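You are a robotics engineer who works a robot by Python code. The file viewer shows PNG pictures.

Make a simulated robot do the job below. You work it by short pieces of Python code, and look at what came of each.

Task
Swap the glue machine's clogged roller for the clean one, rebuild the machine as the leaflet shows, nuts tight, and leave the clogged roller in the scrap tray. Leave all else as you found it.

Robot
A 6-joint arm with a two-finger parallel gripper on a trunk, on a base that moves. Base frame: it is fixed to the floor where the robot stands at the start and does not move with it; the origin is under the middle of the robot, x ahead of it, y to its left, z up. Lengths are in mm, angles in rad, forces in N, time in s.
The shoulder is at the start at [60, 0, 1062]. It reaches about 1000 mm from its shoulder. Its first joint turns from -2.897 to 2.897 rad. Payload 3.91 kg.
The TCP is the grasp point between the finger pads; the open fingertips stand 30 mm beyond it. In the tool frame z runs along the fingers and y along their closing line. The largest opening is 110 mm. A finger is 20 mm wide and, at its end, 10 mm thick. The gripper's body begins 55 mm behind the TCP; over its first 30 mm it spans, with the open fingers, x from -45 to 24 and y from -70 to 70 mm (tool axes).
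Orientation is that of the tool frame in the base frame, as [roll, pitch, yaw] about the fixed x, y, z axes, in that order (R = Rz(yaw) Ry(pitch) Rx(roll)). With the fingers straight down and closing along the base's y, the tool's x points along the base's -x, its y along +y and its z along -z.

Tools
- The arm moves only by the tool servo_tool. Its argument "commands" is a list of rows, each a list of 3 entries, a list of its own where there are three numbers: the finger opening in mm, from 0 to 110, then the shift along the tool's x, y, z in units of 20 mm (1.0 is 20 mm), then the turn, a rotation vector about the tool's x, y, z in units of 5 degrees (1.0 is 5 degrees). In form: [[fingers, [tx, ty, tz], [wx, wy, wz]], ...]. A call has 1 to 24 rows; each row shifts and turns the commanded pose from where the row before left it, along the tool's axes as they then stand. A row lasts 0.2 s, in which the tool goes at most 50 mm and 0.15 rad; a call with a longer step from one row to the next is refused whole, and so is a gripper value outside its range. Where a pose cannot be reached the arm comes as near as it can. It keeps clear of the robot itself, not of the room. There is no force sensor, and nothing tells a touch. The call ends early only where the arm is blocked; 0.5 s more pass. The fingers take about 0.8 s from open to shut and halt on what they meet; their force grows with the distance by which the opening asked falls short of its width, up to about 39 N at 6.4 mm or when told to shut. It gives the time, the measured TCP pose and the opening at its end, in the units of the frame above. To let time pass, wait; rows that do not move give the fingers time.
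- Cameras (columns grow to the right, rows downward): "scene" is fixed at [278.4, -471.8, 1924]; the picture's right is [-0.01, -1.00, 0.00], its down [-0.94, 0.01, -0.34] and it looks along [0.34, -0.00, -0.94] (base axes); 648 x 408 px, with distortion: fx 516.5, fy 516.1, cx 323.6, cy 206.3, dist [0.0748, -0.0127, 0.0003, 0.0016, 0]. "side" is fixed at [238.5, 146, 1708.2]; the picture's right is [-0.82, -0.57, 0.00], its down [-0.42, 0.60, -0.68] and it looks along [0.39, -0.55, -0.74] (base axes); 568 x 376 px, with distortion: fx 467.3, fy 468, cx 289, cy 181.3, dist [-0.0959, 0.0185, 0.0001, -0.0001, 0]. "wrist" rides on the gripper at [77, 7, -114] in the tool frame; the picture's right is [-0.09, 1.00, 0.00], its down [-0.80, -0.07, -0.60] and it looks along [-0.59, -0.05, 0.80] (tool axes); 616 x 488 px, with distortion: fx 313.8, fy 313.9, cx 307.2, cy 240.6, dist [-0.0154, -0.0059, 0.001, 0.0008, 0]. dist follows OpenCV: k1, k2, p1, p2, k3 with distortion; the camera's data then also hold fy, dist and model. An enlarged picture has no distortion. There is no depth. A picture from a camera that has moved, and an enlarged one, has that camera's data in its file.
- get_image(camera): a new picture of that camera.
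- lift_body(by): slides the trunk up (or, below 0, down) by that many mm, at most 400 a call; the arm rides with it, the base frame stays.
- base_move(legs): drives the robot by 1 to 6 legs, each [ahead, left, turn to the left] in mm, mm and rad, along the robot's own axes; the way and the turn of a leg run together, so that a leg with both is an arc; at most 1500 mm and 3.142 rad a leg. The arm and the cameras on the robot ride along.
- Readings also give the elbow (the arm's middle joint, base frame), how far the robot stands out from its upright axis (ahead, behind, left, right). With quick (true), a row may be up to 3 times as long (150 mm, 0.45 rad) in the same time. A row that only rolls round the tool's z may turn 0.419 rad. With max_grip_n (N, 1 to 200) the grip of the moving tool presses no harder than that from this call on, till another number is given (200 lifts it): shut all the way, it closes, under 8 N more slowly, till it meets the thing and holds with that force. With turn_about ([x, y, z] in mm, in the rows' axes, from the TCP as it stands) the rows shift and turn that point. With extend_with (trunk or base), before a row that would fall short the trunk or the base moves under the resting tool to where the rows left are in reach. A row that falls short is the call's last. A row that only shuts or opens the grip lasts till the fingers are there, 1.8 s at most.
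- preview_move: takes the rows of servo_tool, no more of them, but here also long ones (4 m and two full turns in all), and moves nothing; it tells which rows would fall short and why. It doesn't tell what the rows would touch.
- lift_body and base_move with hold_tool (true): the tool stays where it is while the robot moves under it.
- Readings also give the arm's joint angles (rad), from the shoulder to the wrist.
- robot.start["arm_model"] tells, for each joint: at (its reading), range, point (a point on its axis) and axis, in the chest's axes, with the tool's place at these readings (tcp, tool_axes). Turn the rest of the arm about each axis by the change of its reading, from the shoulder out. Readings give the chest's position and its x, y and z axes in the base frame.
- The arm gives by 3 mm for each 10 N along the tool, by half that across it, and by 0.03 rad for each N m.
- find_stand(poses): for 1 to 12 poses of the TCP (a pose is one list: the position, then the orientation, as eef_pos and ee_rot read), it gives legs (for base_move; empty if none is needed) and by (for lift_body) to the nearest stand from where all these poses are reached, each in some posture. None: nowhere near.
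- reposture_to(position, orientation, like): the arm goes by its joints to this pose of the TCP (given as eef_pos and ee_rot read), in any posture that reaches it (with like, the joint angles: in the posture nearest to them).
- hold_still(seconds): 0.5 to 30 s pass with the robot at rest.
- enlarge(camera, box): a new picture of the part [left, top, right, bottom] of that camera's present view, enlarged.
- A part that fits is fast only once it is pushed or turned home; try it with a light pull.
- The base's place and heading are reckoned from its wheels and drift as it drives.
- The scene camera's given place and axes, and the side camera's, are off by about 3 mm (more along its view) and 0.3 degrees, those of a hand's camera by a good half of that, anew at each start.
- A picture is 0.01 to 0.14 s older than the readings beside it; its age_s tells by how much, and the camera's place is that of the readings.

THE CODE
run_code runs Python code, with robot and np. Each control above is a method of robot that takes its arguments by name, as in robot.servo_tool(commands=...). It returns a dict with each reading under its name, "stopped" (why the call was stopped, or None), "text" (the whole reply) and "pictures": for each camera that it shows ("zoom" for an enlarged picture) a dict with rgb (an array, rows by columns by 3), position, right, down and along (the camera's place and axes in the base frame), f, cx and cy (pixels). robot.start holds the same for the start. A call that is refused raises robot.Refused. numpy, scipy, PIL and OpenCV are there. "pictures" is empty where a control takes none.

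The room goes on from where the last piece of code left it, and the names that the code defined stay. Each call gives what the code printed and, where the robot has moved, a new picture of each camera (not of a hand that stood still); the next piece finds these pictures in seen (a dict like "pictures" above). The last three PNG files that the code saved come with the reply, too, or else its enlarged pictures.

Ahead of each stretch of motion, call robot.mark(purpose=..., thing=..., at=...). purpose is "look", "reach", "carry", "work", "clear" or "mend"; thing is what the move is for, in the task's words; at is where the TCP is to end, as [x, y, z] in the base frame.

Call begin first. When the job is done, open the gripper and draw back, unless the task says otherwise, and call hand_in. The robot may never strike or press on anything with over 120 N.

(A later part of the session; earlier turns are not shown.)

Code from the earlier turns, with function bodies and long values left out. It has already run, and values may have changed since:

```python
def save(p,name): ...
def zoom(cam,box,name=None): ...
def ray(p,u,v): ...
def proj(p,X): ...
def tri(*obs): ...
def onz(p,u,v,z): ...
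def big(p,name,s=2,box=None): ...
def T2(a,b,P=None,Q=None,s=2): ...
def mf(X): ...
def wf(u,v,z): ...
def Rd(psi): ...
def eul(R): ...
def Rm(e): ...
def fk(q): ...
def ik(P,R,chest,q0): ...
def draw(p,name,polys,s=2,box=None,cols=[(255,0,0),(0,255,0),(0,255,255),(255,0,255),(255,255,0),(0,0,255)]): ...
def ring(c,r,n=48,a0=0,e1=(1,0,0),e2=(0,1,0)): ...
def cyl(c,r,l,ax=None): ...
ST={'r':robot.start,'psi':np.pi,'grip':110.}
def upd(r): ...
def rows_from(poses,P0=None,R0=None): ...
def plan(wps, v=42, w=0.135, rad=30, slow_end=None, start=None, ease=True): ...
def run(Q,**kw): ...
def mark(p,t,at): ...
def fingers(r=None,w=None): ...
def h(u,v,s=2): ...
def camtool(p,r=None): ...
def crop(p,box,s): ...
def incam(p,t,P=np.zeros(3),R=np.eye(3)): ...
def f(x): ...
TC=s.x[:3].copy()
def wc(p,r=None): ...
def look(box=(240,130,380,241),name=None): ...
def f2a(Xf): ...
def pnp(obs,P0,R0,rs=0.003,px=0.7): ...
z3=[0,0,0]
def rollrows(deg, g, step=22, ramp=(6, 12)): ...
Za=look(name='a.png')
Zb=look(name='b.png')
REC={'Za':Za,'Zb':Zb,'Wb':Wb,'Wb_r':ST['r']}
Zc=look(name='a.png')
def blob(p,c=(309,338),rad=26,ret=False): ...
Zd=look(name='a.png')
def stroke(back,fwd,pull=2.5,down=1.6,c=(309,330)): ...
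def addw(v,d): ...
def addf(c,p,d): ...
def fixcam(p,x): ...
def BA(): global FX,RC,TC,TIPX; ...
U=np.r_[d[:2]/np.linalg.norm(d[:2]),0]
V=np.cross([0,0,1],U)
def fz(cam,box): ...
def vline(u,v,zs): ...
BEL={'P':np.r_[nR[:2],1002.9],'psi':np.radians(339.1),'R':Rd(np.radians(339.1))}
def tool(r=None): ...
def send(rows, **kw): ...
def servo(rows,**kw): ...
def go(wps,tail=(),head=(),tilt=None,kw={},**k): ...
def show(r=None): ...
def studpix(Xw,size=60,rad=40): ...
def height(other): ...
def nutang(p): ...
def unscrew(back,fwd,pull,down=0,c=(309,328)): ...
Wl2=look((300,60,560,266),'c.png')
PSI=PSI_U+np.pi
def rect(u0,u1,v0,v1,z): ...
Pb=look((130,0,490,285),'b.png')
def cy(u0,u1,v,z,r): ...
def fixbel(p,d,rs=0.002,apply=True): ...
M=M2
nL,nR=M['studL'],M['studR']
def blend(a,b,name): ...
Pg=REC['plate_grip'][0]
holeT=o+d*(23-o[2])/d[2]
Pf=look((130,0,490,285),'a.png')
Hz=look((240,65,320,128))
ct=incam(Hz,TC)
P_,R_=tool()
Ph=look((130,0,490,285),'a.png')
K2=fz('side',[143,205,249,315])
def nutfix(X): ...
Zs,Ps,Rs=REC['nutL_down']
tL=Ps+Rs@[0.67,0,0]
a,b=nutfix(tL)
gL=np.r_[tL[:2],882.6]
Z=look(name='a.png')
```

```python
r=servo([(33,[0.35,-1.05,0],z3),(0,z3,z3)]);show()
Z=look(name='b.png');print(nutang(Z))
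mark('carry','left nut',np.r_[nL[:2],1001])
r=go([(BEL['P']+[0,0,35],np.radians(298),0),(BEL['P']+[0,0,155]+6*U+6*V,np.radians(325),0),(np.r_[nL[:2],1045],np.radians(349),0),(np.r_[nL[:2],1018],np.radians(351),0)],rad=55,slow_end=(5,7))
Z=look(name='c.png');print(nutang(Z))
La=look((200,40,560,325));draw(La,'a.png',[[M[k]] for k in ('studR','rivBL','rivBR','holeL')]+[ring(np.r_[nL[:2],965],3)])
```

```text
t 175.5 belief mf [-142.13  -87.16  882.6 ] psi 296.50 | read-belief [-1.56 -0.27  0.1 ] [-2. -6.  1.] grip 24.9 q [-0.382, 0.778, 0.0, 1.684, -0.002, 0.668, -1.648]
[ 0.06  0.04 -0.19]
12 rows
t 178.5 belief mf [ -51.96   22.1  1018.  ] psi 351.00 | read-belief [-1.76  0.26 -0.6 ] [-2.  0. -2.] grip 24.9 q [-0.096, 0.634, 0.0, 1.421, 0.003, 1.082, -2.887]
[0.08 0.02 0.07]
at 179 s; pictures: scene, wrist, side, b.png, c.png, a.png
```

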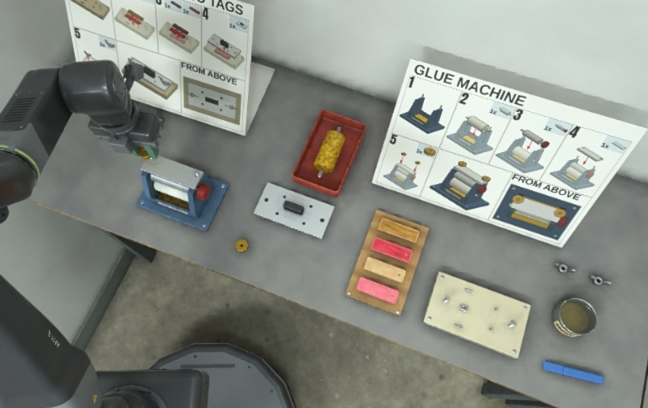

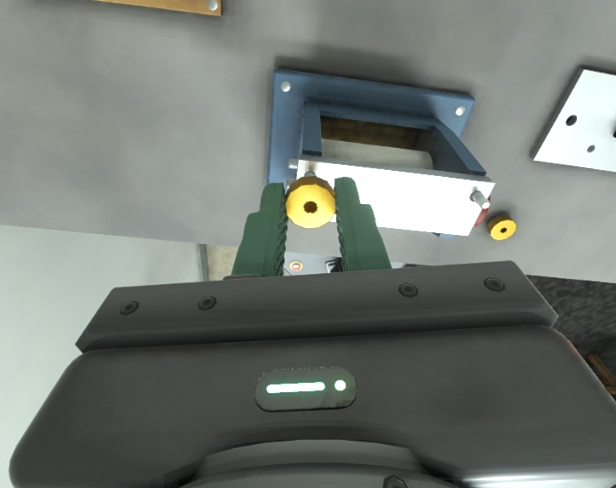

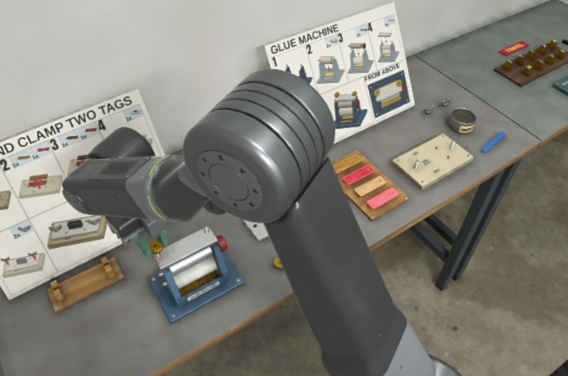

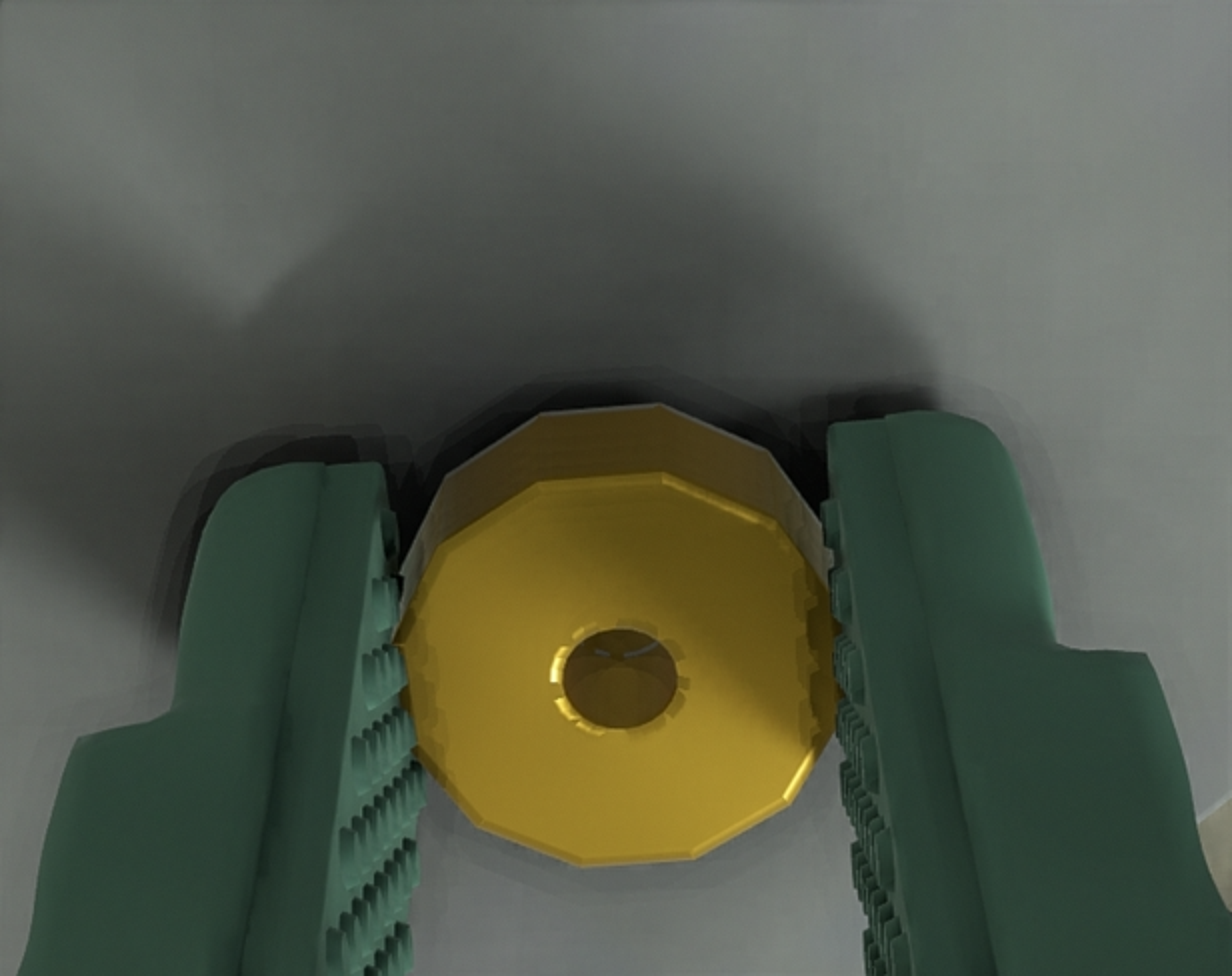

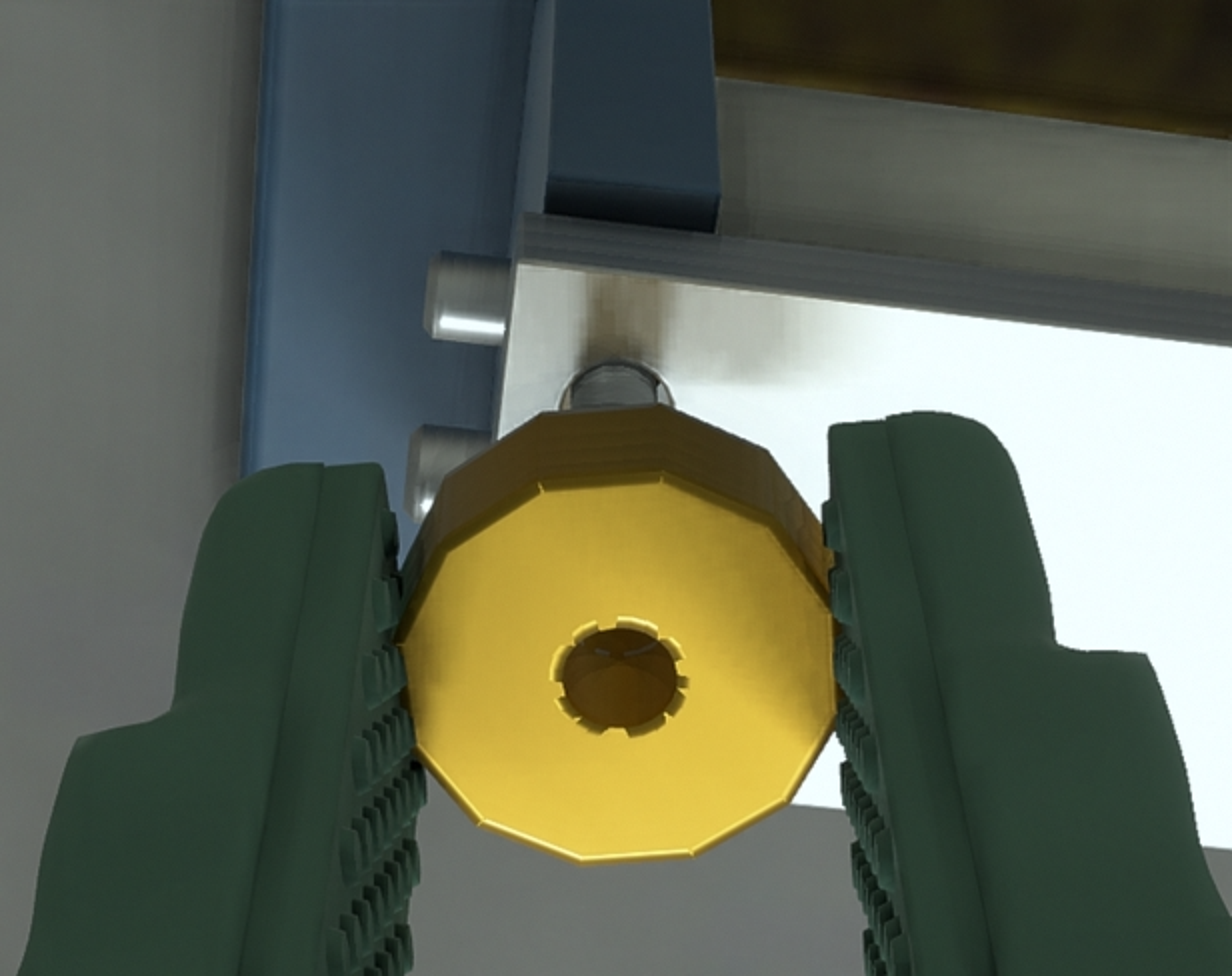

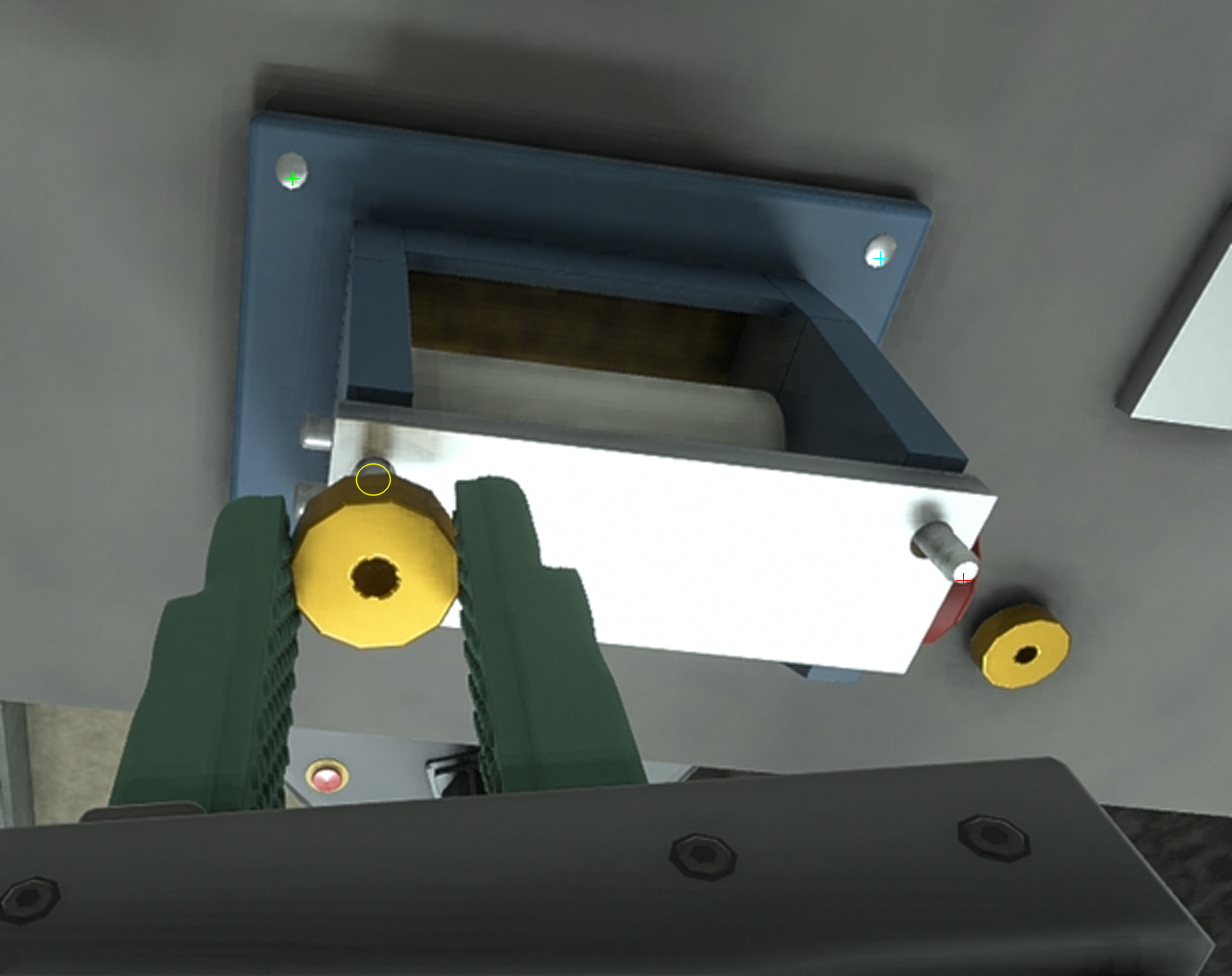

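```python
dL={'rivBL':(291,170),'rivBR':(880,251),'studR':(965,571),'cheekR_top_outer_front':(860,682),'cheekR_top_inner_front':(806,678)}
for rs in (0.001,0.003): fixbel(La,dL,rs=rs,apply=False)
# same measure on the picture taken while the nut was on this stud
P_,R_=tool();BEL['P']=np.r_[nL[:2],1003.2]
fixbel(Wl2,{'rivBR':(785,280),'studR':(922,767),'cheekR_top_outer_front':(758,913),'cheekR_top_inner_front':(683,908)},rs=0.001,apply=False);BEL['P']=P_
def edges(Z):
    return [ring(np.r_[nL[:2],965],3),np.array([wf(-58,32,957),wf(-46,32,957),wf(-46,20,957)])]
Zq=look((280,140,340,187));draw(Zq,'a.png',edges(Zq))
```

```text
hand at [ -51.64   20.3  1017.81] belief [ -51.96   22.1  1018.  ] drot [-0.37 -0.18 -0.24] res [ 0.02  0.24  0.93 -0.11  0.64  0.34 -1.32 -0.03 -0.27 -0.5 ]
hand at [ -51.69   20.24 1017.74] belief [ -51.96   22.1  1018.  ] drot [-1.32 -0.72 -0.55] res [-0.14  0.44  0.73 -0.07  0.75  0.2  -1.23 -0.06 -0.18 -0.51]
hand at [ -52.74   22.07 1003.57] belief [ -51.96   22.1  1003.2 ] drot [ 0.08 -0.   -0.74] res [ 0.2   0.69  1.57  0.29 -1.02 -0.02 -1.1  -0.93]
at 179 s; pictures: a.png
```

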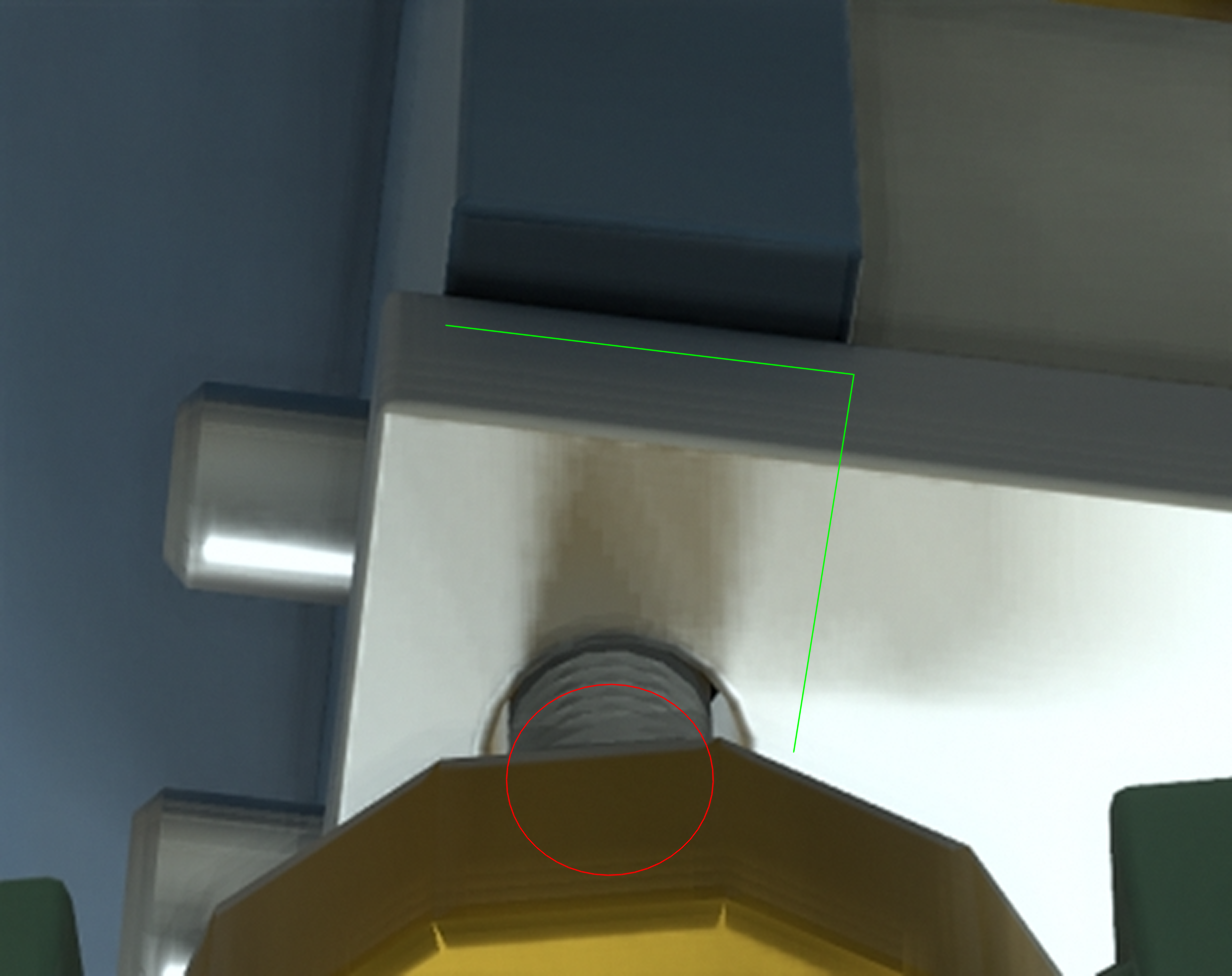

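```python
BEL['P']=np.r_[nL[:2],1017.9]-1.55*BEL['R'][:,0]
r=go([(np.r_[nL[:2],1013.5],None,0),(np.r_[nL[:2],1000.0],None,0)],v=4,rad=1)
Z=look(name='a.png');print(nutang(Z),blob(Z,(309,325)))
Lb=look((300,60,560,266),'b.png')
```

```text
5 rows
t 179.7 belief mf [ -51.96   22.1  1000.  ] psi 351.00 | read-belief [-0.16 -1.14  2.1 ] [ 1. -0. -2.] grip 24.7 q [-0.094, 0.66, 0.0, 1.429, 0.005, 1.047, -2.889]
[ 0.29 -0.   -1.6 ] (array([308.21, 322.34]), np.int32(538))
at 180 s; pictures: scene, wrist, side, a.png, b.png
```

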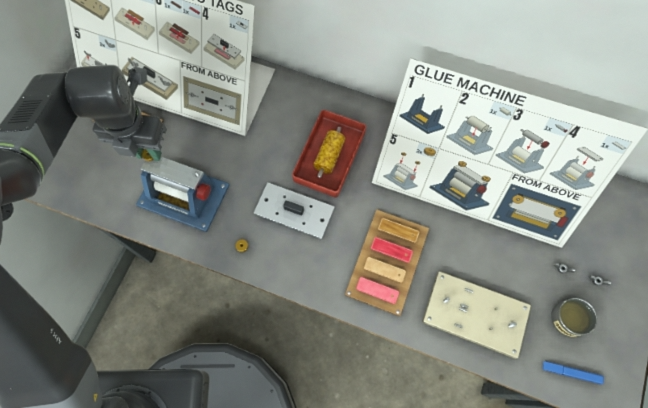

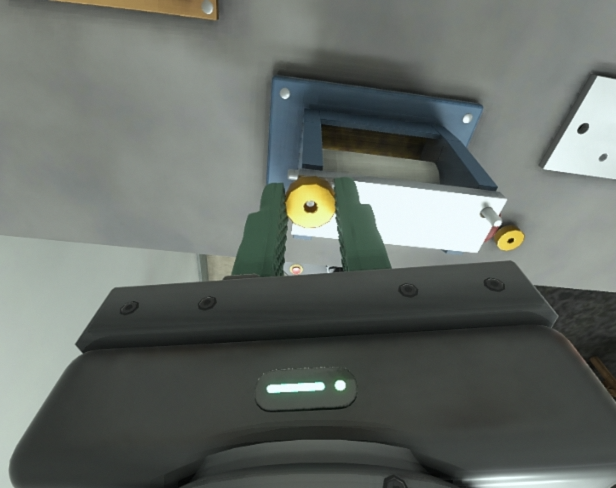

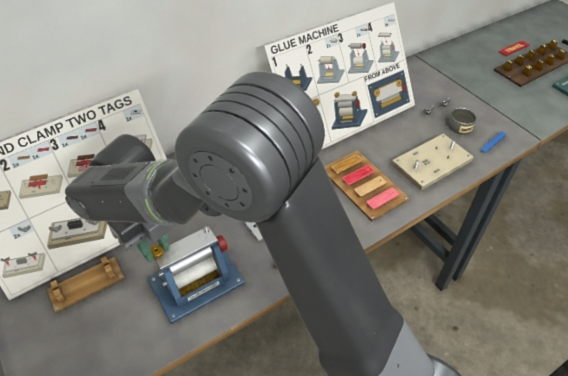

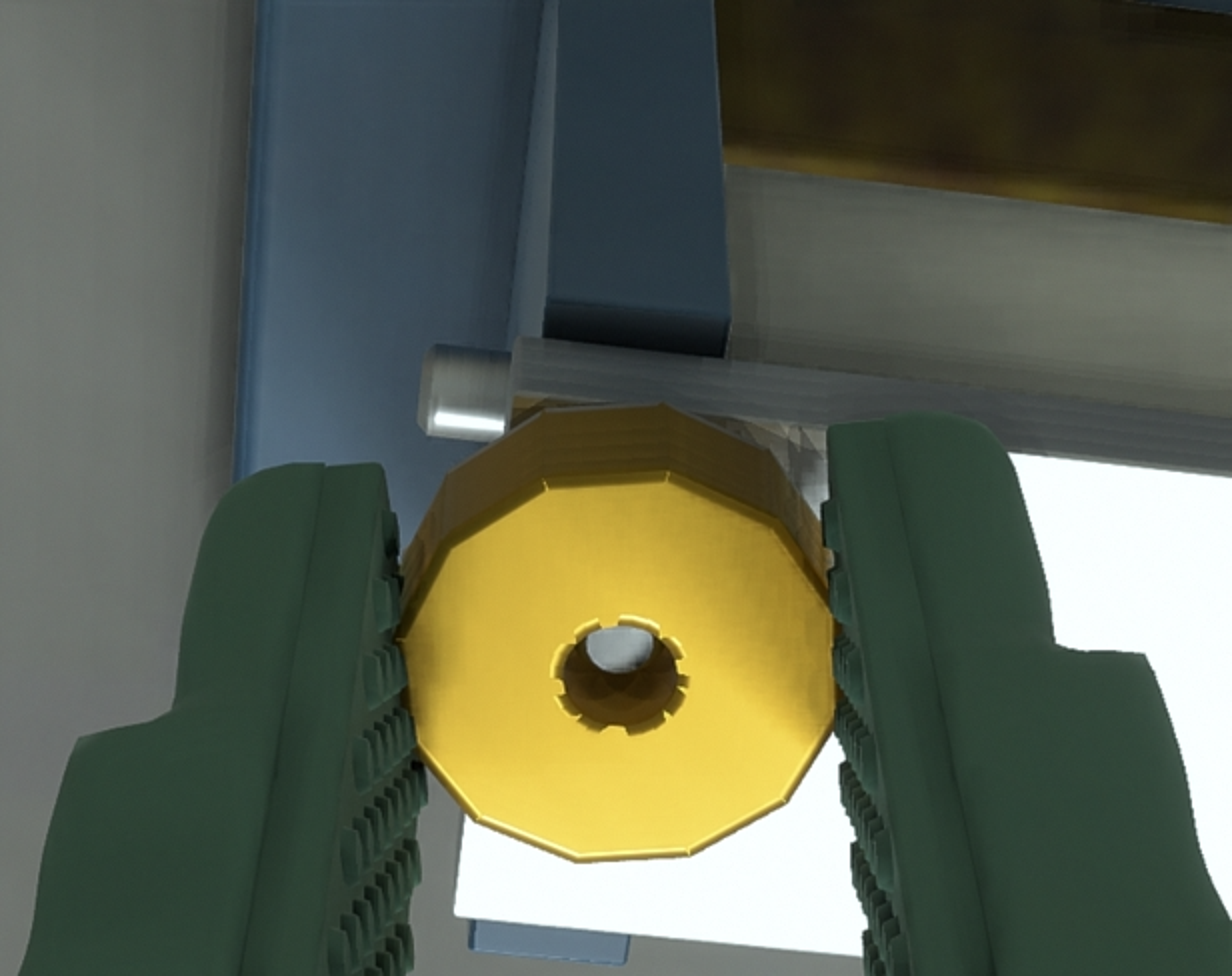

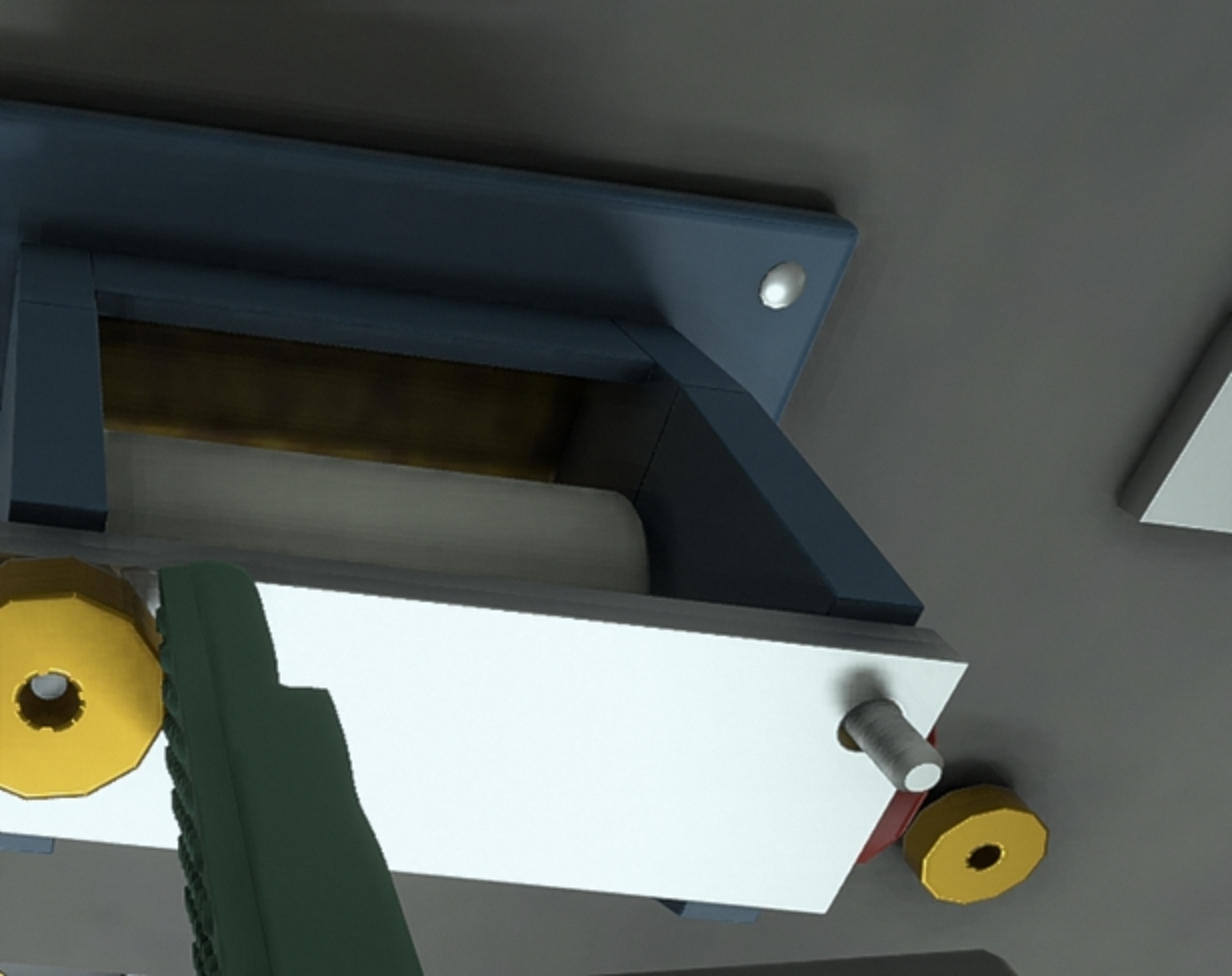

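```python
def depth(p):
    # stud top below the nut's top (mm): lower rim of the stud's face against the nut's outline
    x=nutang(p);im=np.asarray(p['rgb']).astype(float)
    c=proj(incam(p,TC),[x[0],x[1],18.6])[0];col=im[:,int(round(c[0]))-2:int(round(c[0]))+3,2].mean(1)
    y0=int(c[1])-20;seg=col[y0:int(c[1])+22];g=np.diff(seg);i=np.argmin(g);w=-g[max(i-1,0):i+2].clip(max=0);yy=y0+.5+(np.arange(max(i-1,0),max(i-1,0)+len(w))*w).sum()/w.sum()
    return round((DREF-(yy-c[1]))/4.35,2),x
DREF=0;DREF=-depth(REC['L0'])[0]*4.35
print(DREF,[depth(k)[0] for k in (REC['L0'],Za,Zb,Zc,Zd,Z)])
mark('work','left nut',np.r_[nL[:2],997])
r=servo([(0,[0,0,0.9],[0,0,7])]+rollrows(-323,0,step=23,ramp=(14,)));show()
B=look(name='a.png');print(depth(B))
```

```text
16.355999999999998 [np.float64(0.0), np.float64(0.25), np.float64(0.6), np.float64(1.07), np.float64(1.77), np.float64(3.89)]
t 183.3 belief mf [-51.96  22.1  999.1 ] psi 21.00 | read-belief [ 0.64 -1.14  2.4 ] [ 4. -1.  0.] grip 24.3 q [-0.093, 0.66, 0.0, 1.431, 0.009, 1.042, 2.866]
(np.float64(2.95), array([ 0.43, -0.  , 25.1 ]))
at 183 s; pictures: scene, wrist, side, a.png
```

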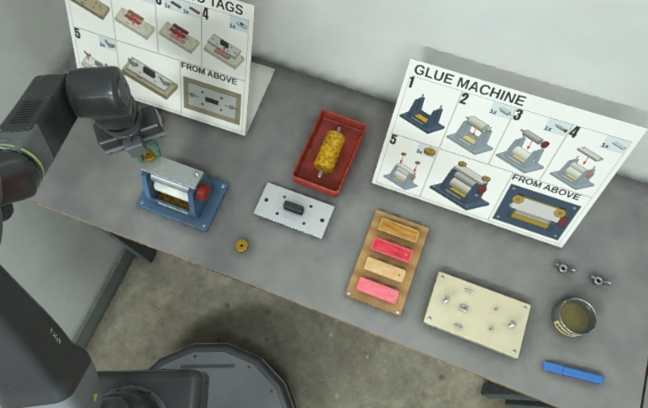

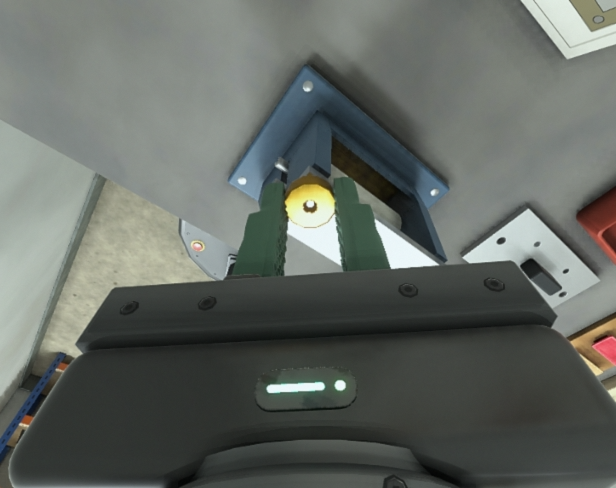

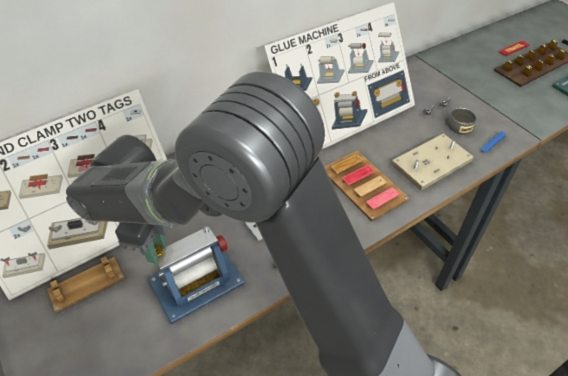

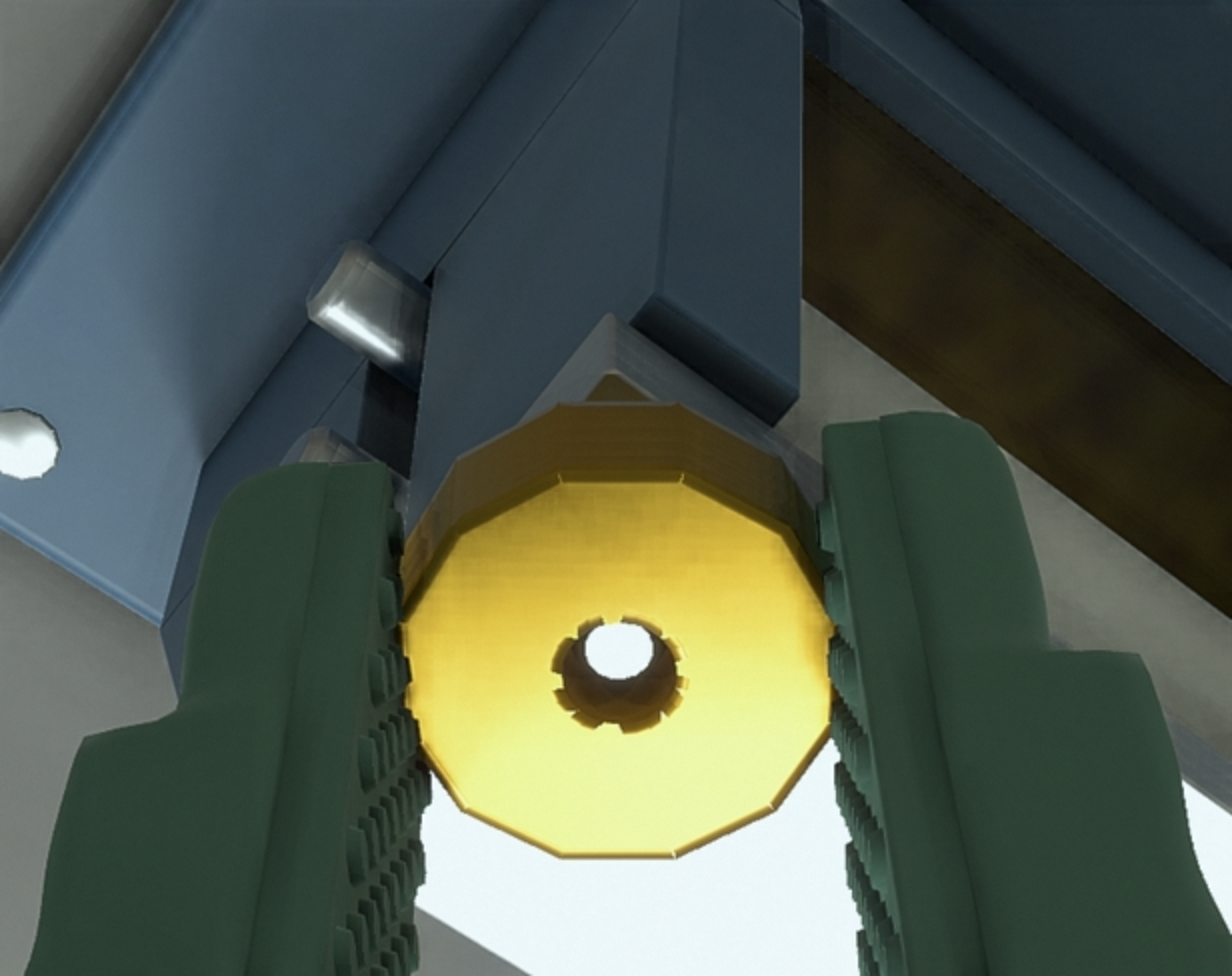

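```python
def wrap30(a): return (a+15)%30-15
def screw(psi_hi,psi_lo,ang,up=0.0,down=0.92):
    # regrip square to the flats near psi_hi, then turn clockwise to psi_lo
    now=np.degrees(BEL['psi']);fl=now+wrap30(ang);hi=fl+30*np.floor((psi_hi-fl)/30)
    r=servo([(35,z3,z3),(35,[0,0,-up],[0,0,-7])]+rollrows(hi-now-7,35,step=23.5,ramp=(14,))+[(0,z3,z3)])
    A=look();a=depth(A);g0=r['grip_width']
    r=servo([(0,[0,0,down*(hi-psi_lo)/330],[0,0,7])]+rollrows(-(hi-psi_lo-7),0,step=23,ramp=(14,)));show()
    B=look();b=depth(B);print('from',round(hi,1),'to',psi_lo,'grip',g0,a,'->',b);return B,b
b=depth(B)
for i in range(3):
    B,b=screw(353,20,b[1][2],up=0.9 if i==0 else 0)
    if b[0]<0.9: break
big(B,'a.png')
```

```text
t 192.3 belief mf [-51.96  22.1  999.09] psi 20.00 | read-belief [-0.26 -0.74  0.41] [ 3. -2. -4.] grip 24.0 q [-0.093, 0.661, 0.0, 1.435, 0.009, 1.037, 2.887]
from 346.1 to 20 grip 24.8 (np.float64(3.14), array([-0.77, -0.02, -0.49])) -> (np.float64(2.16), array([ 0.13, -0.09,  5.48]))
t 200.5 belief mf [-51.96  22.1  998.24] psi 20.00 | read-belief [-0.36  0.06  0.06] [ 2. -1.  1.] grip 24.2 q [-0.094, 0.663, 0.0, 1.435, 0.005, 1.035, 2.887]
from 325.5 to 20 grip 24.5 (np.float64(2.31), array([-0.65,  0.01, -0.66])) -> (np.float64(1.24), array([ 0.12, -0.06, -5.33]))
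t 208.8 belief mf [-51.96  22.1  997.33] psi 20.00 | read-belief [ 0.44 -1.74  0.67] [ 3. -5. -3.] grip 24.2 q [-0.093, 0.663, 0.0, 1.435, 0.009, 1.031, 2.887]
from 344.7 to 20 grip 24.6 (np.float64(1.33), array([-0.17, -0.  ,  0.24])) -> (np.float64(0.53), array([-0.42, -0.08,  5.74]))
at 209 s; pictures: scene, wrist, side, a.png
```

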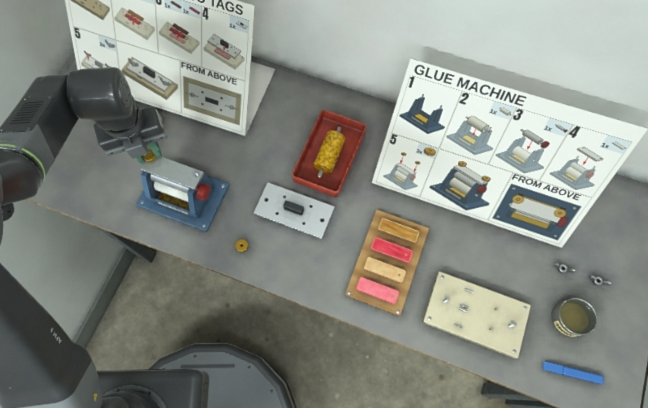

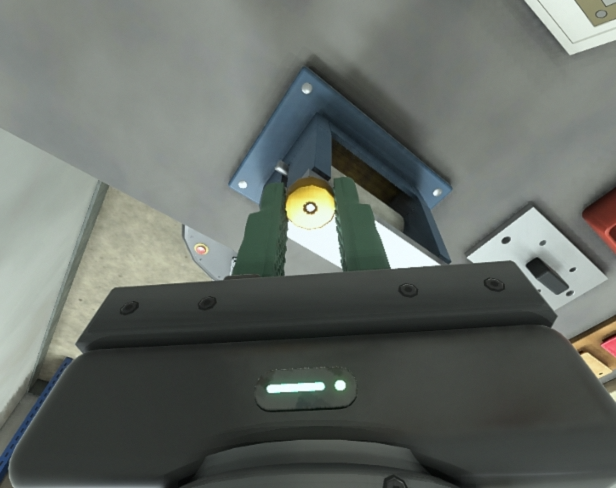

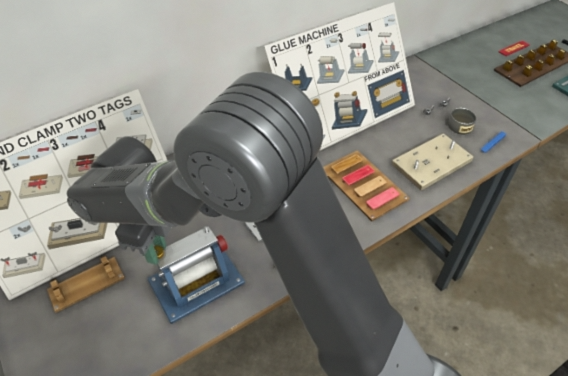

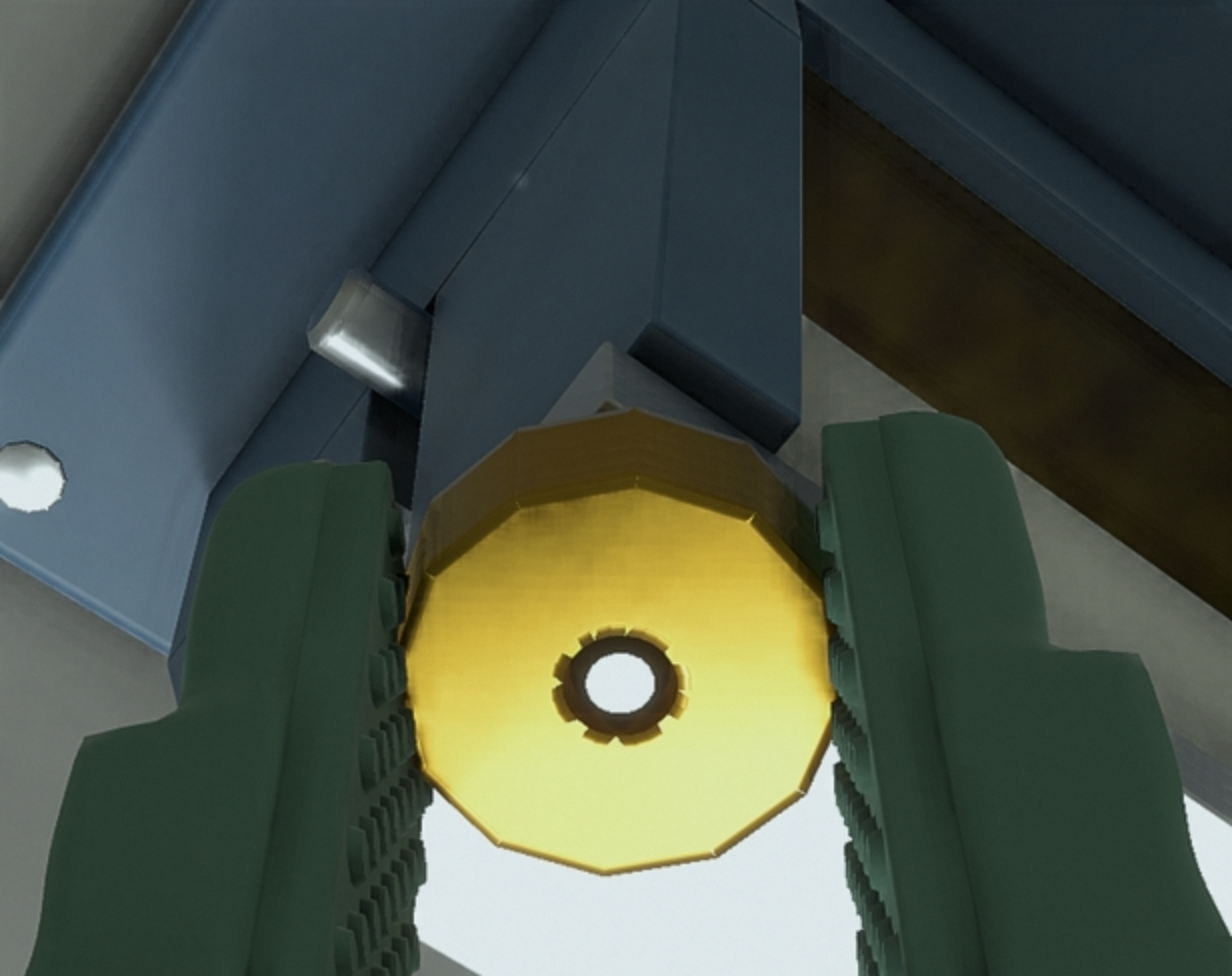

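```python
now=np.degrees(BEL['psi']);hi=now+5.7+300
r=servo([(35,z3,z3),(35,z3,[0,0,-7])]+rollrows(hi-now-7,35,step=23.5,ramp=(14,))+[(0,z3,z3)])
def state(tag=''):
    B=look();d,x=depth(B);rp=np.degrees(ST['psi']);print(tag,'cmd psi %.1f read psi %.1f grip %.1f depth %.2f nut vs pads %.1f nut world mod30 %.1f'%(np.degrees(BEL['psi']),rp,ST['r']['grip_width'],d,wrap30(x[2]),(rp+x[2])%30),x[:2]);return B
A=state('gripped')
r=servo([(0,[0,0,0.3],[0,0,7])]+[(0,z3,[0,0,x]) for x in (14,20,20,20,16,12,11)]);B=state()
big(A,'a.png');big(B,'b.png')
```

```text
gripped cmd psi 325.7 read psi 326.0 grip 24.8 depth 0.45 nut vs pads -1.1 nut world mod30 24.9 [-0.05  0.01]
 cmd psi 205.7 read psi 205.4 grip 24.8 depth 0.07 nut vs pads -0.8 nut world mod30 24.6 [ 0.08 -0.01]
at 215 s; pictures: scene, wrist, side, a.png, b.png
```

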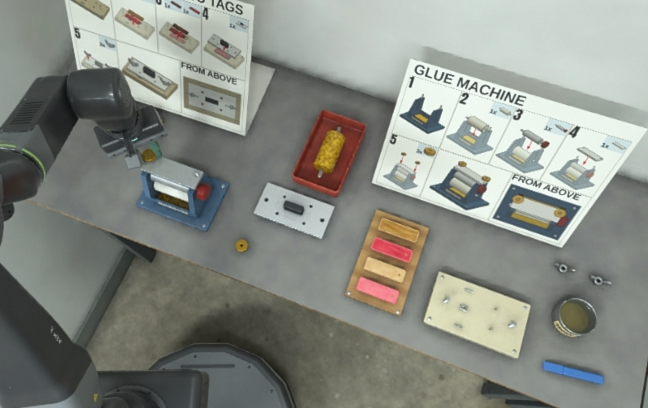

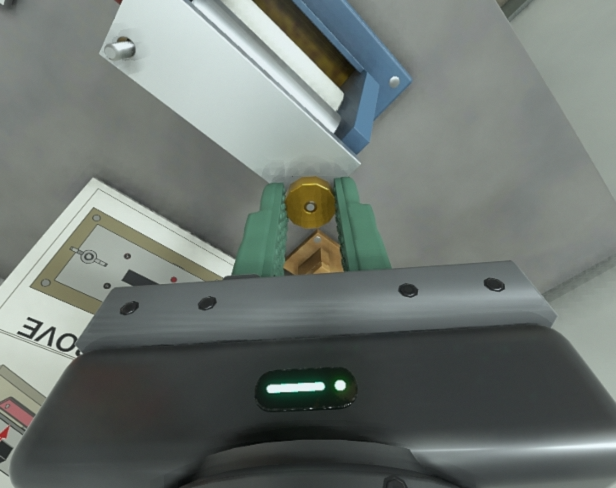

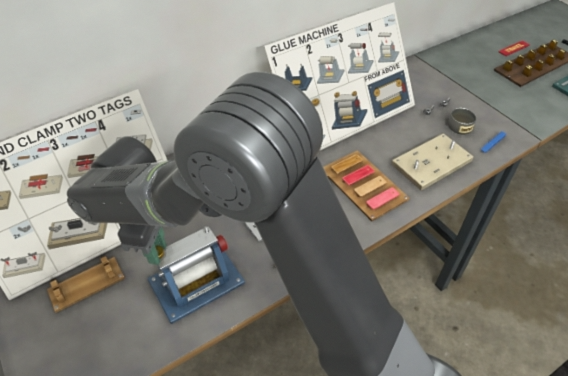

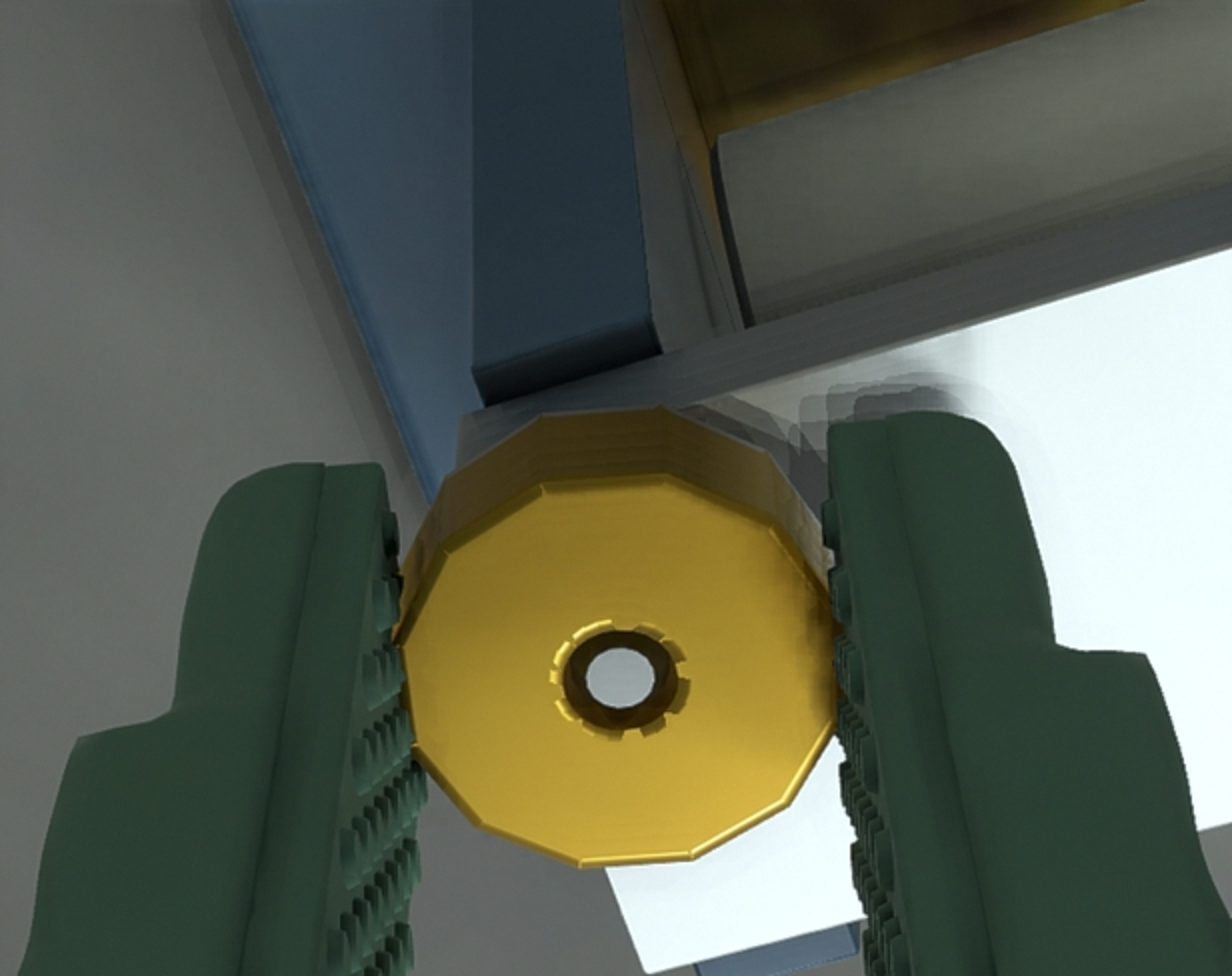

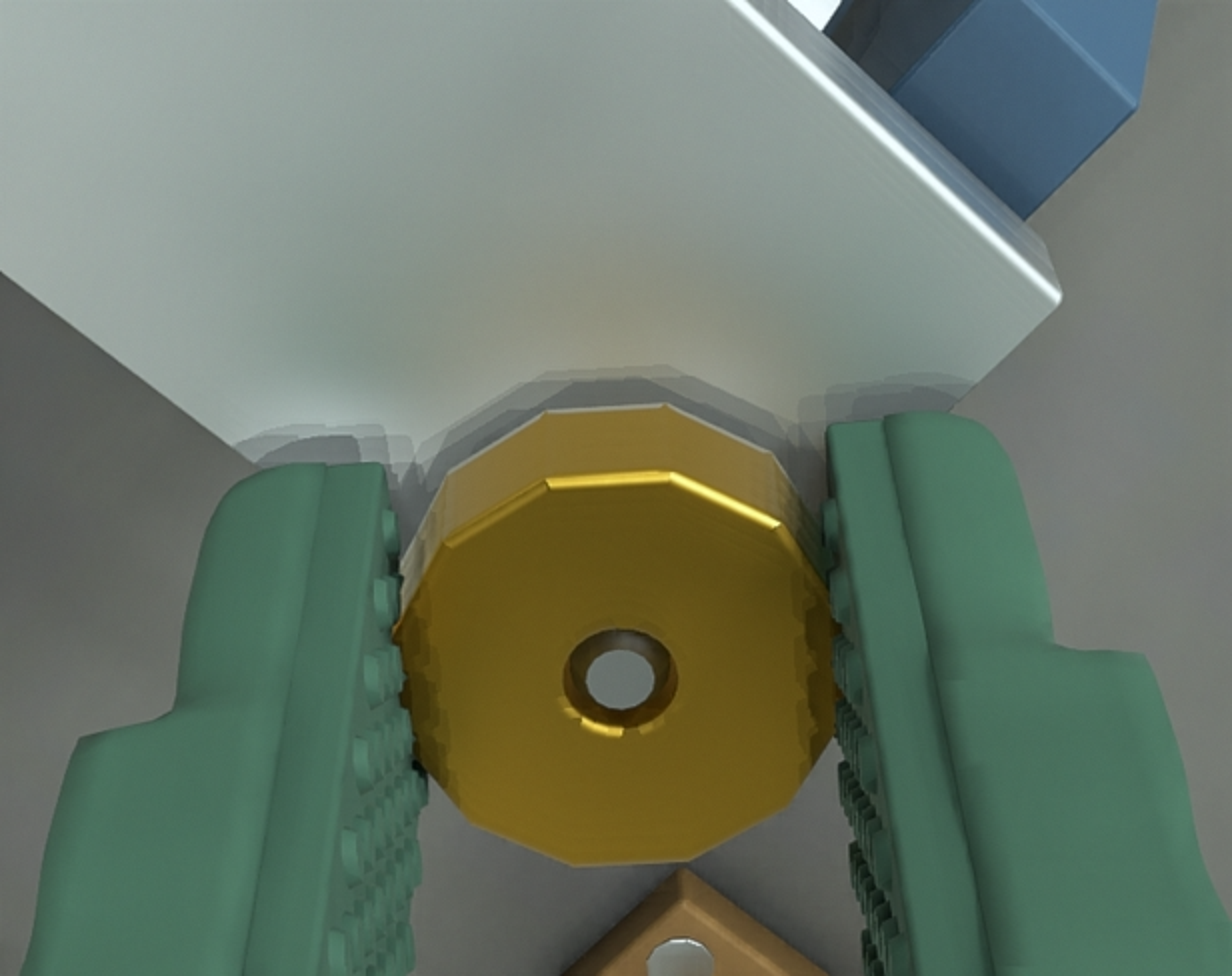

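```python
r=servo([(0,z3,[0,0,9])]*5);B=state();big(B,'a.png')
```

```text
cmd psi 160.7 read psi 160.9 grip 24.6 depth -0.03 nut vs pads -1.6 nut world mod30 9.3 [0.1 0. ]
at 217 s; pictures: scene, wrist, side, a.png
```

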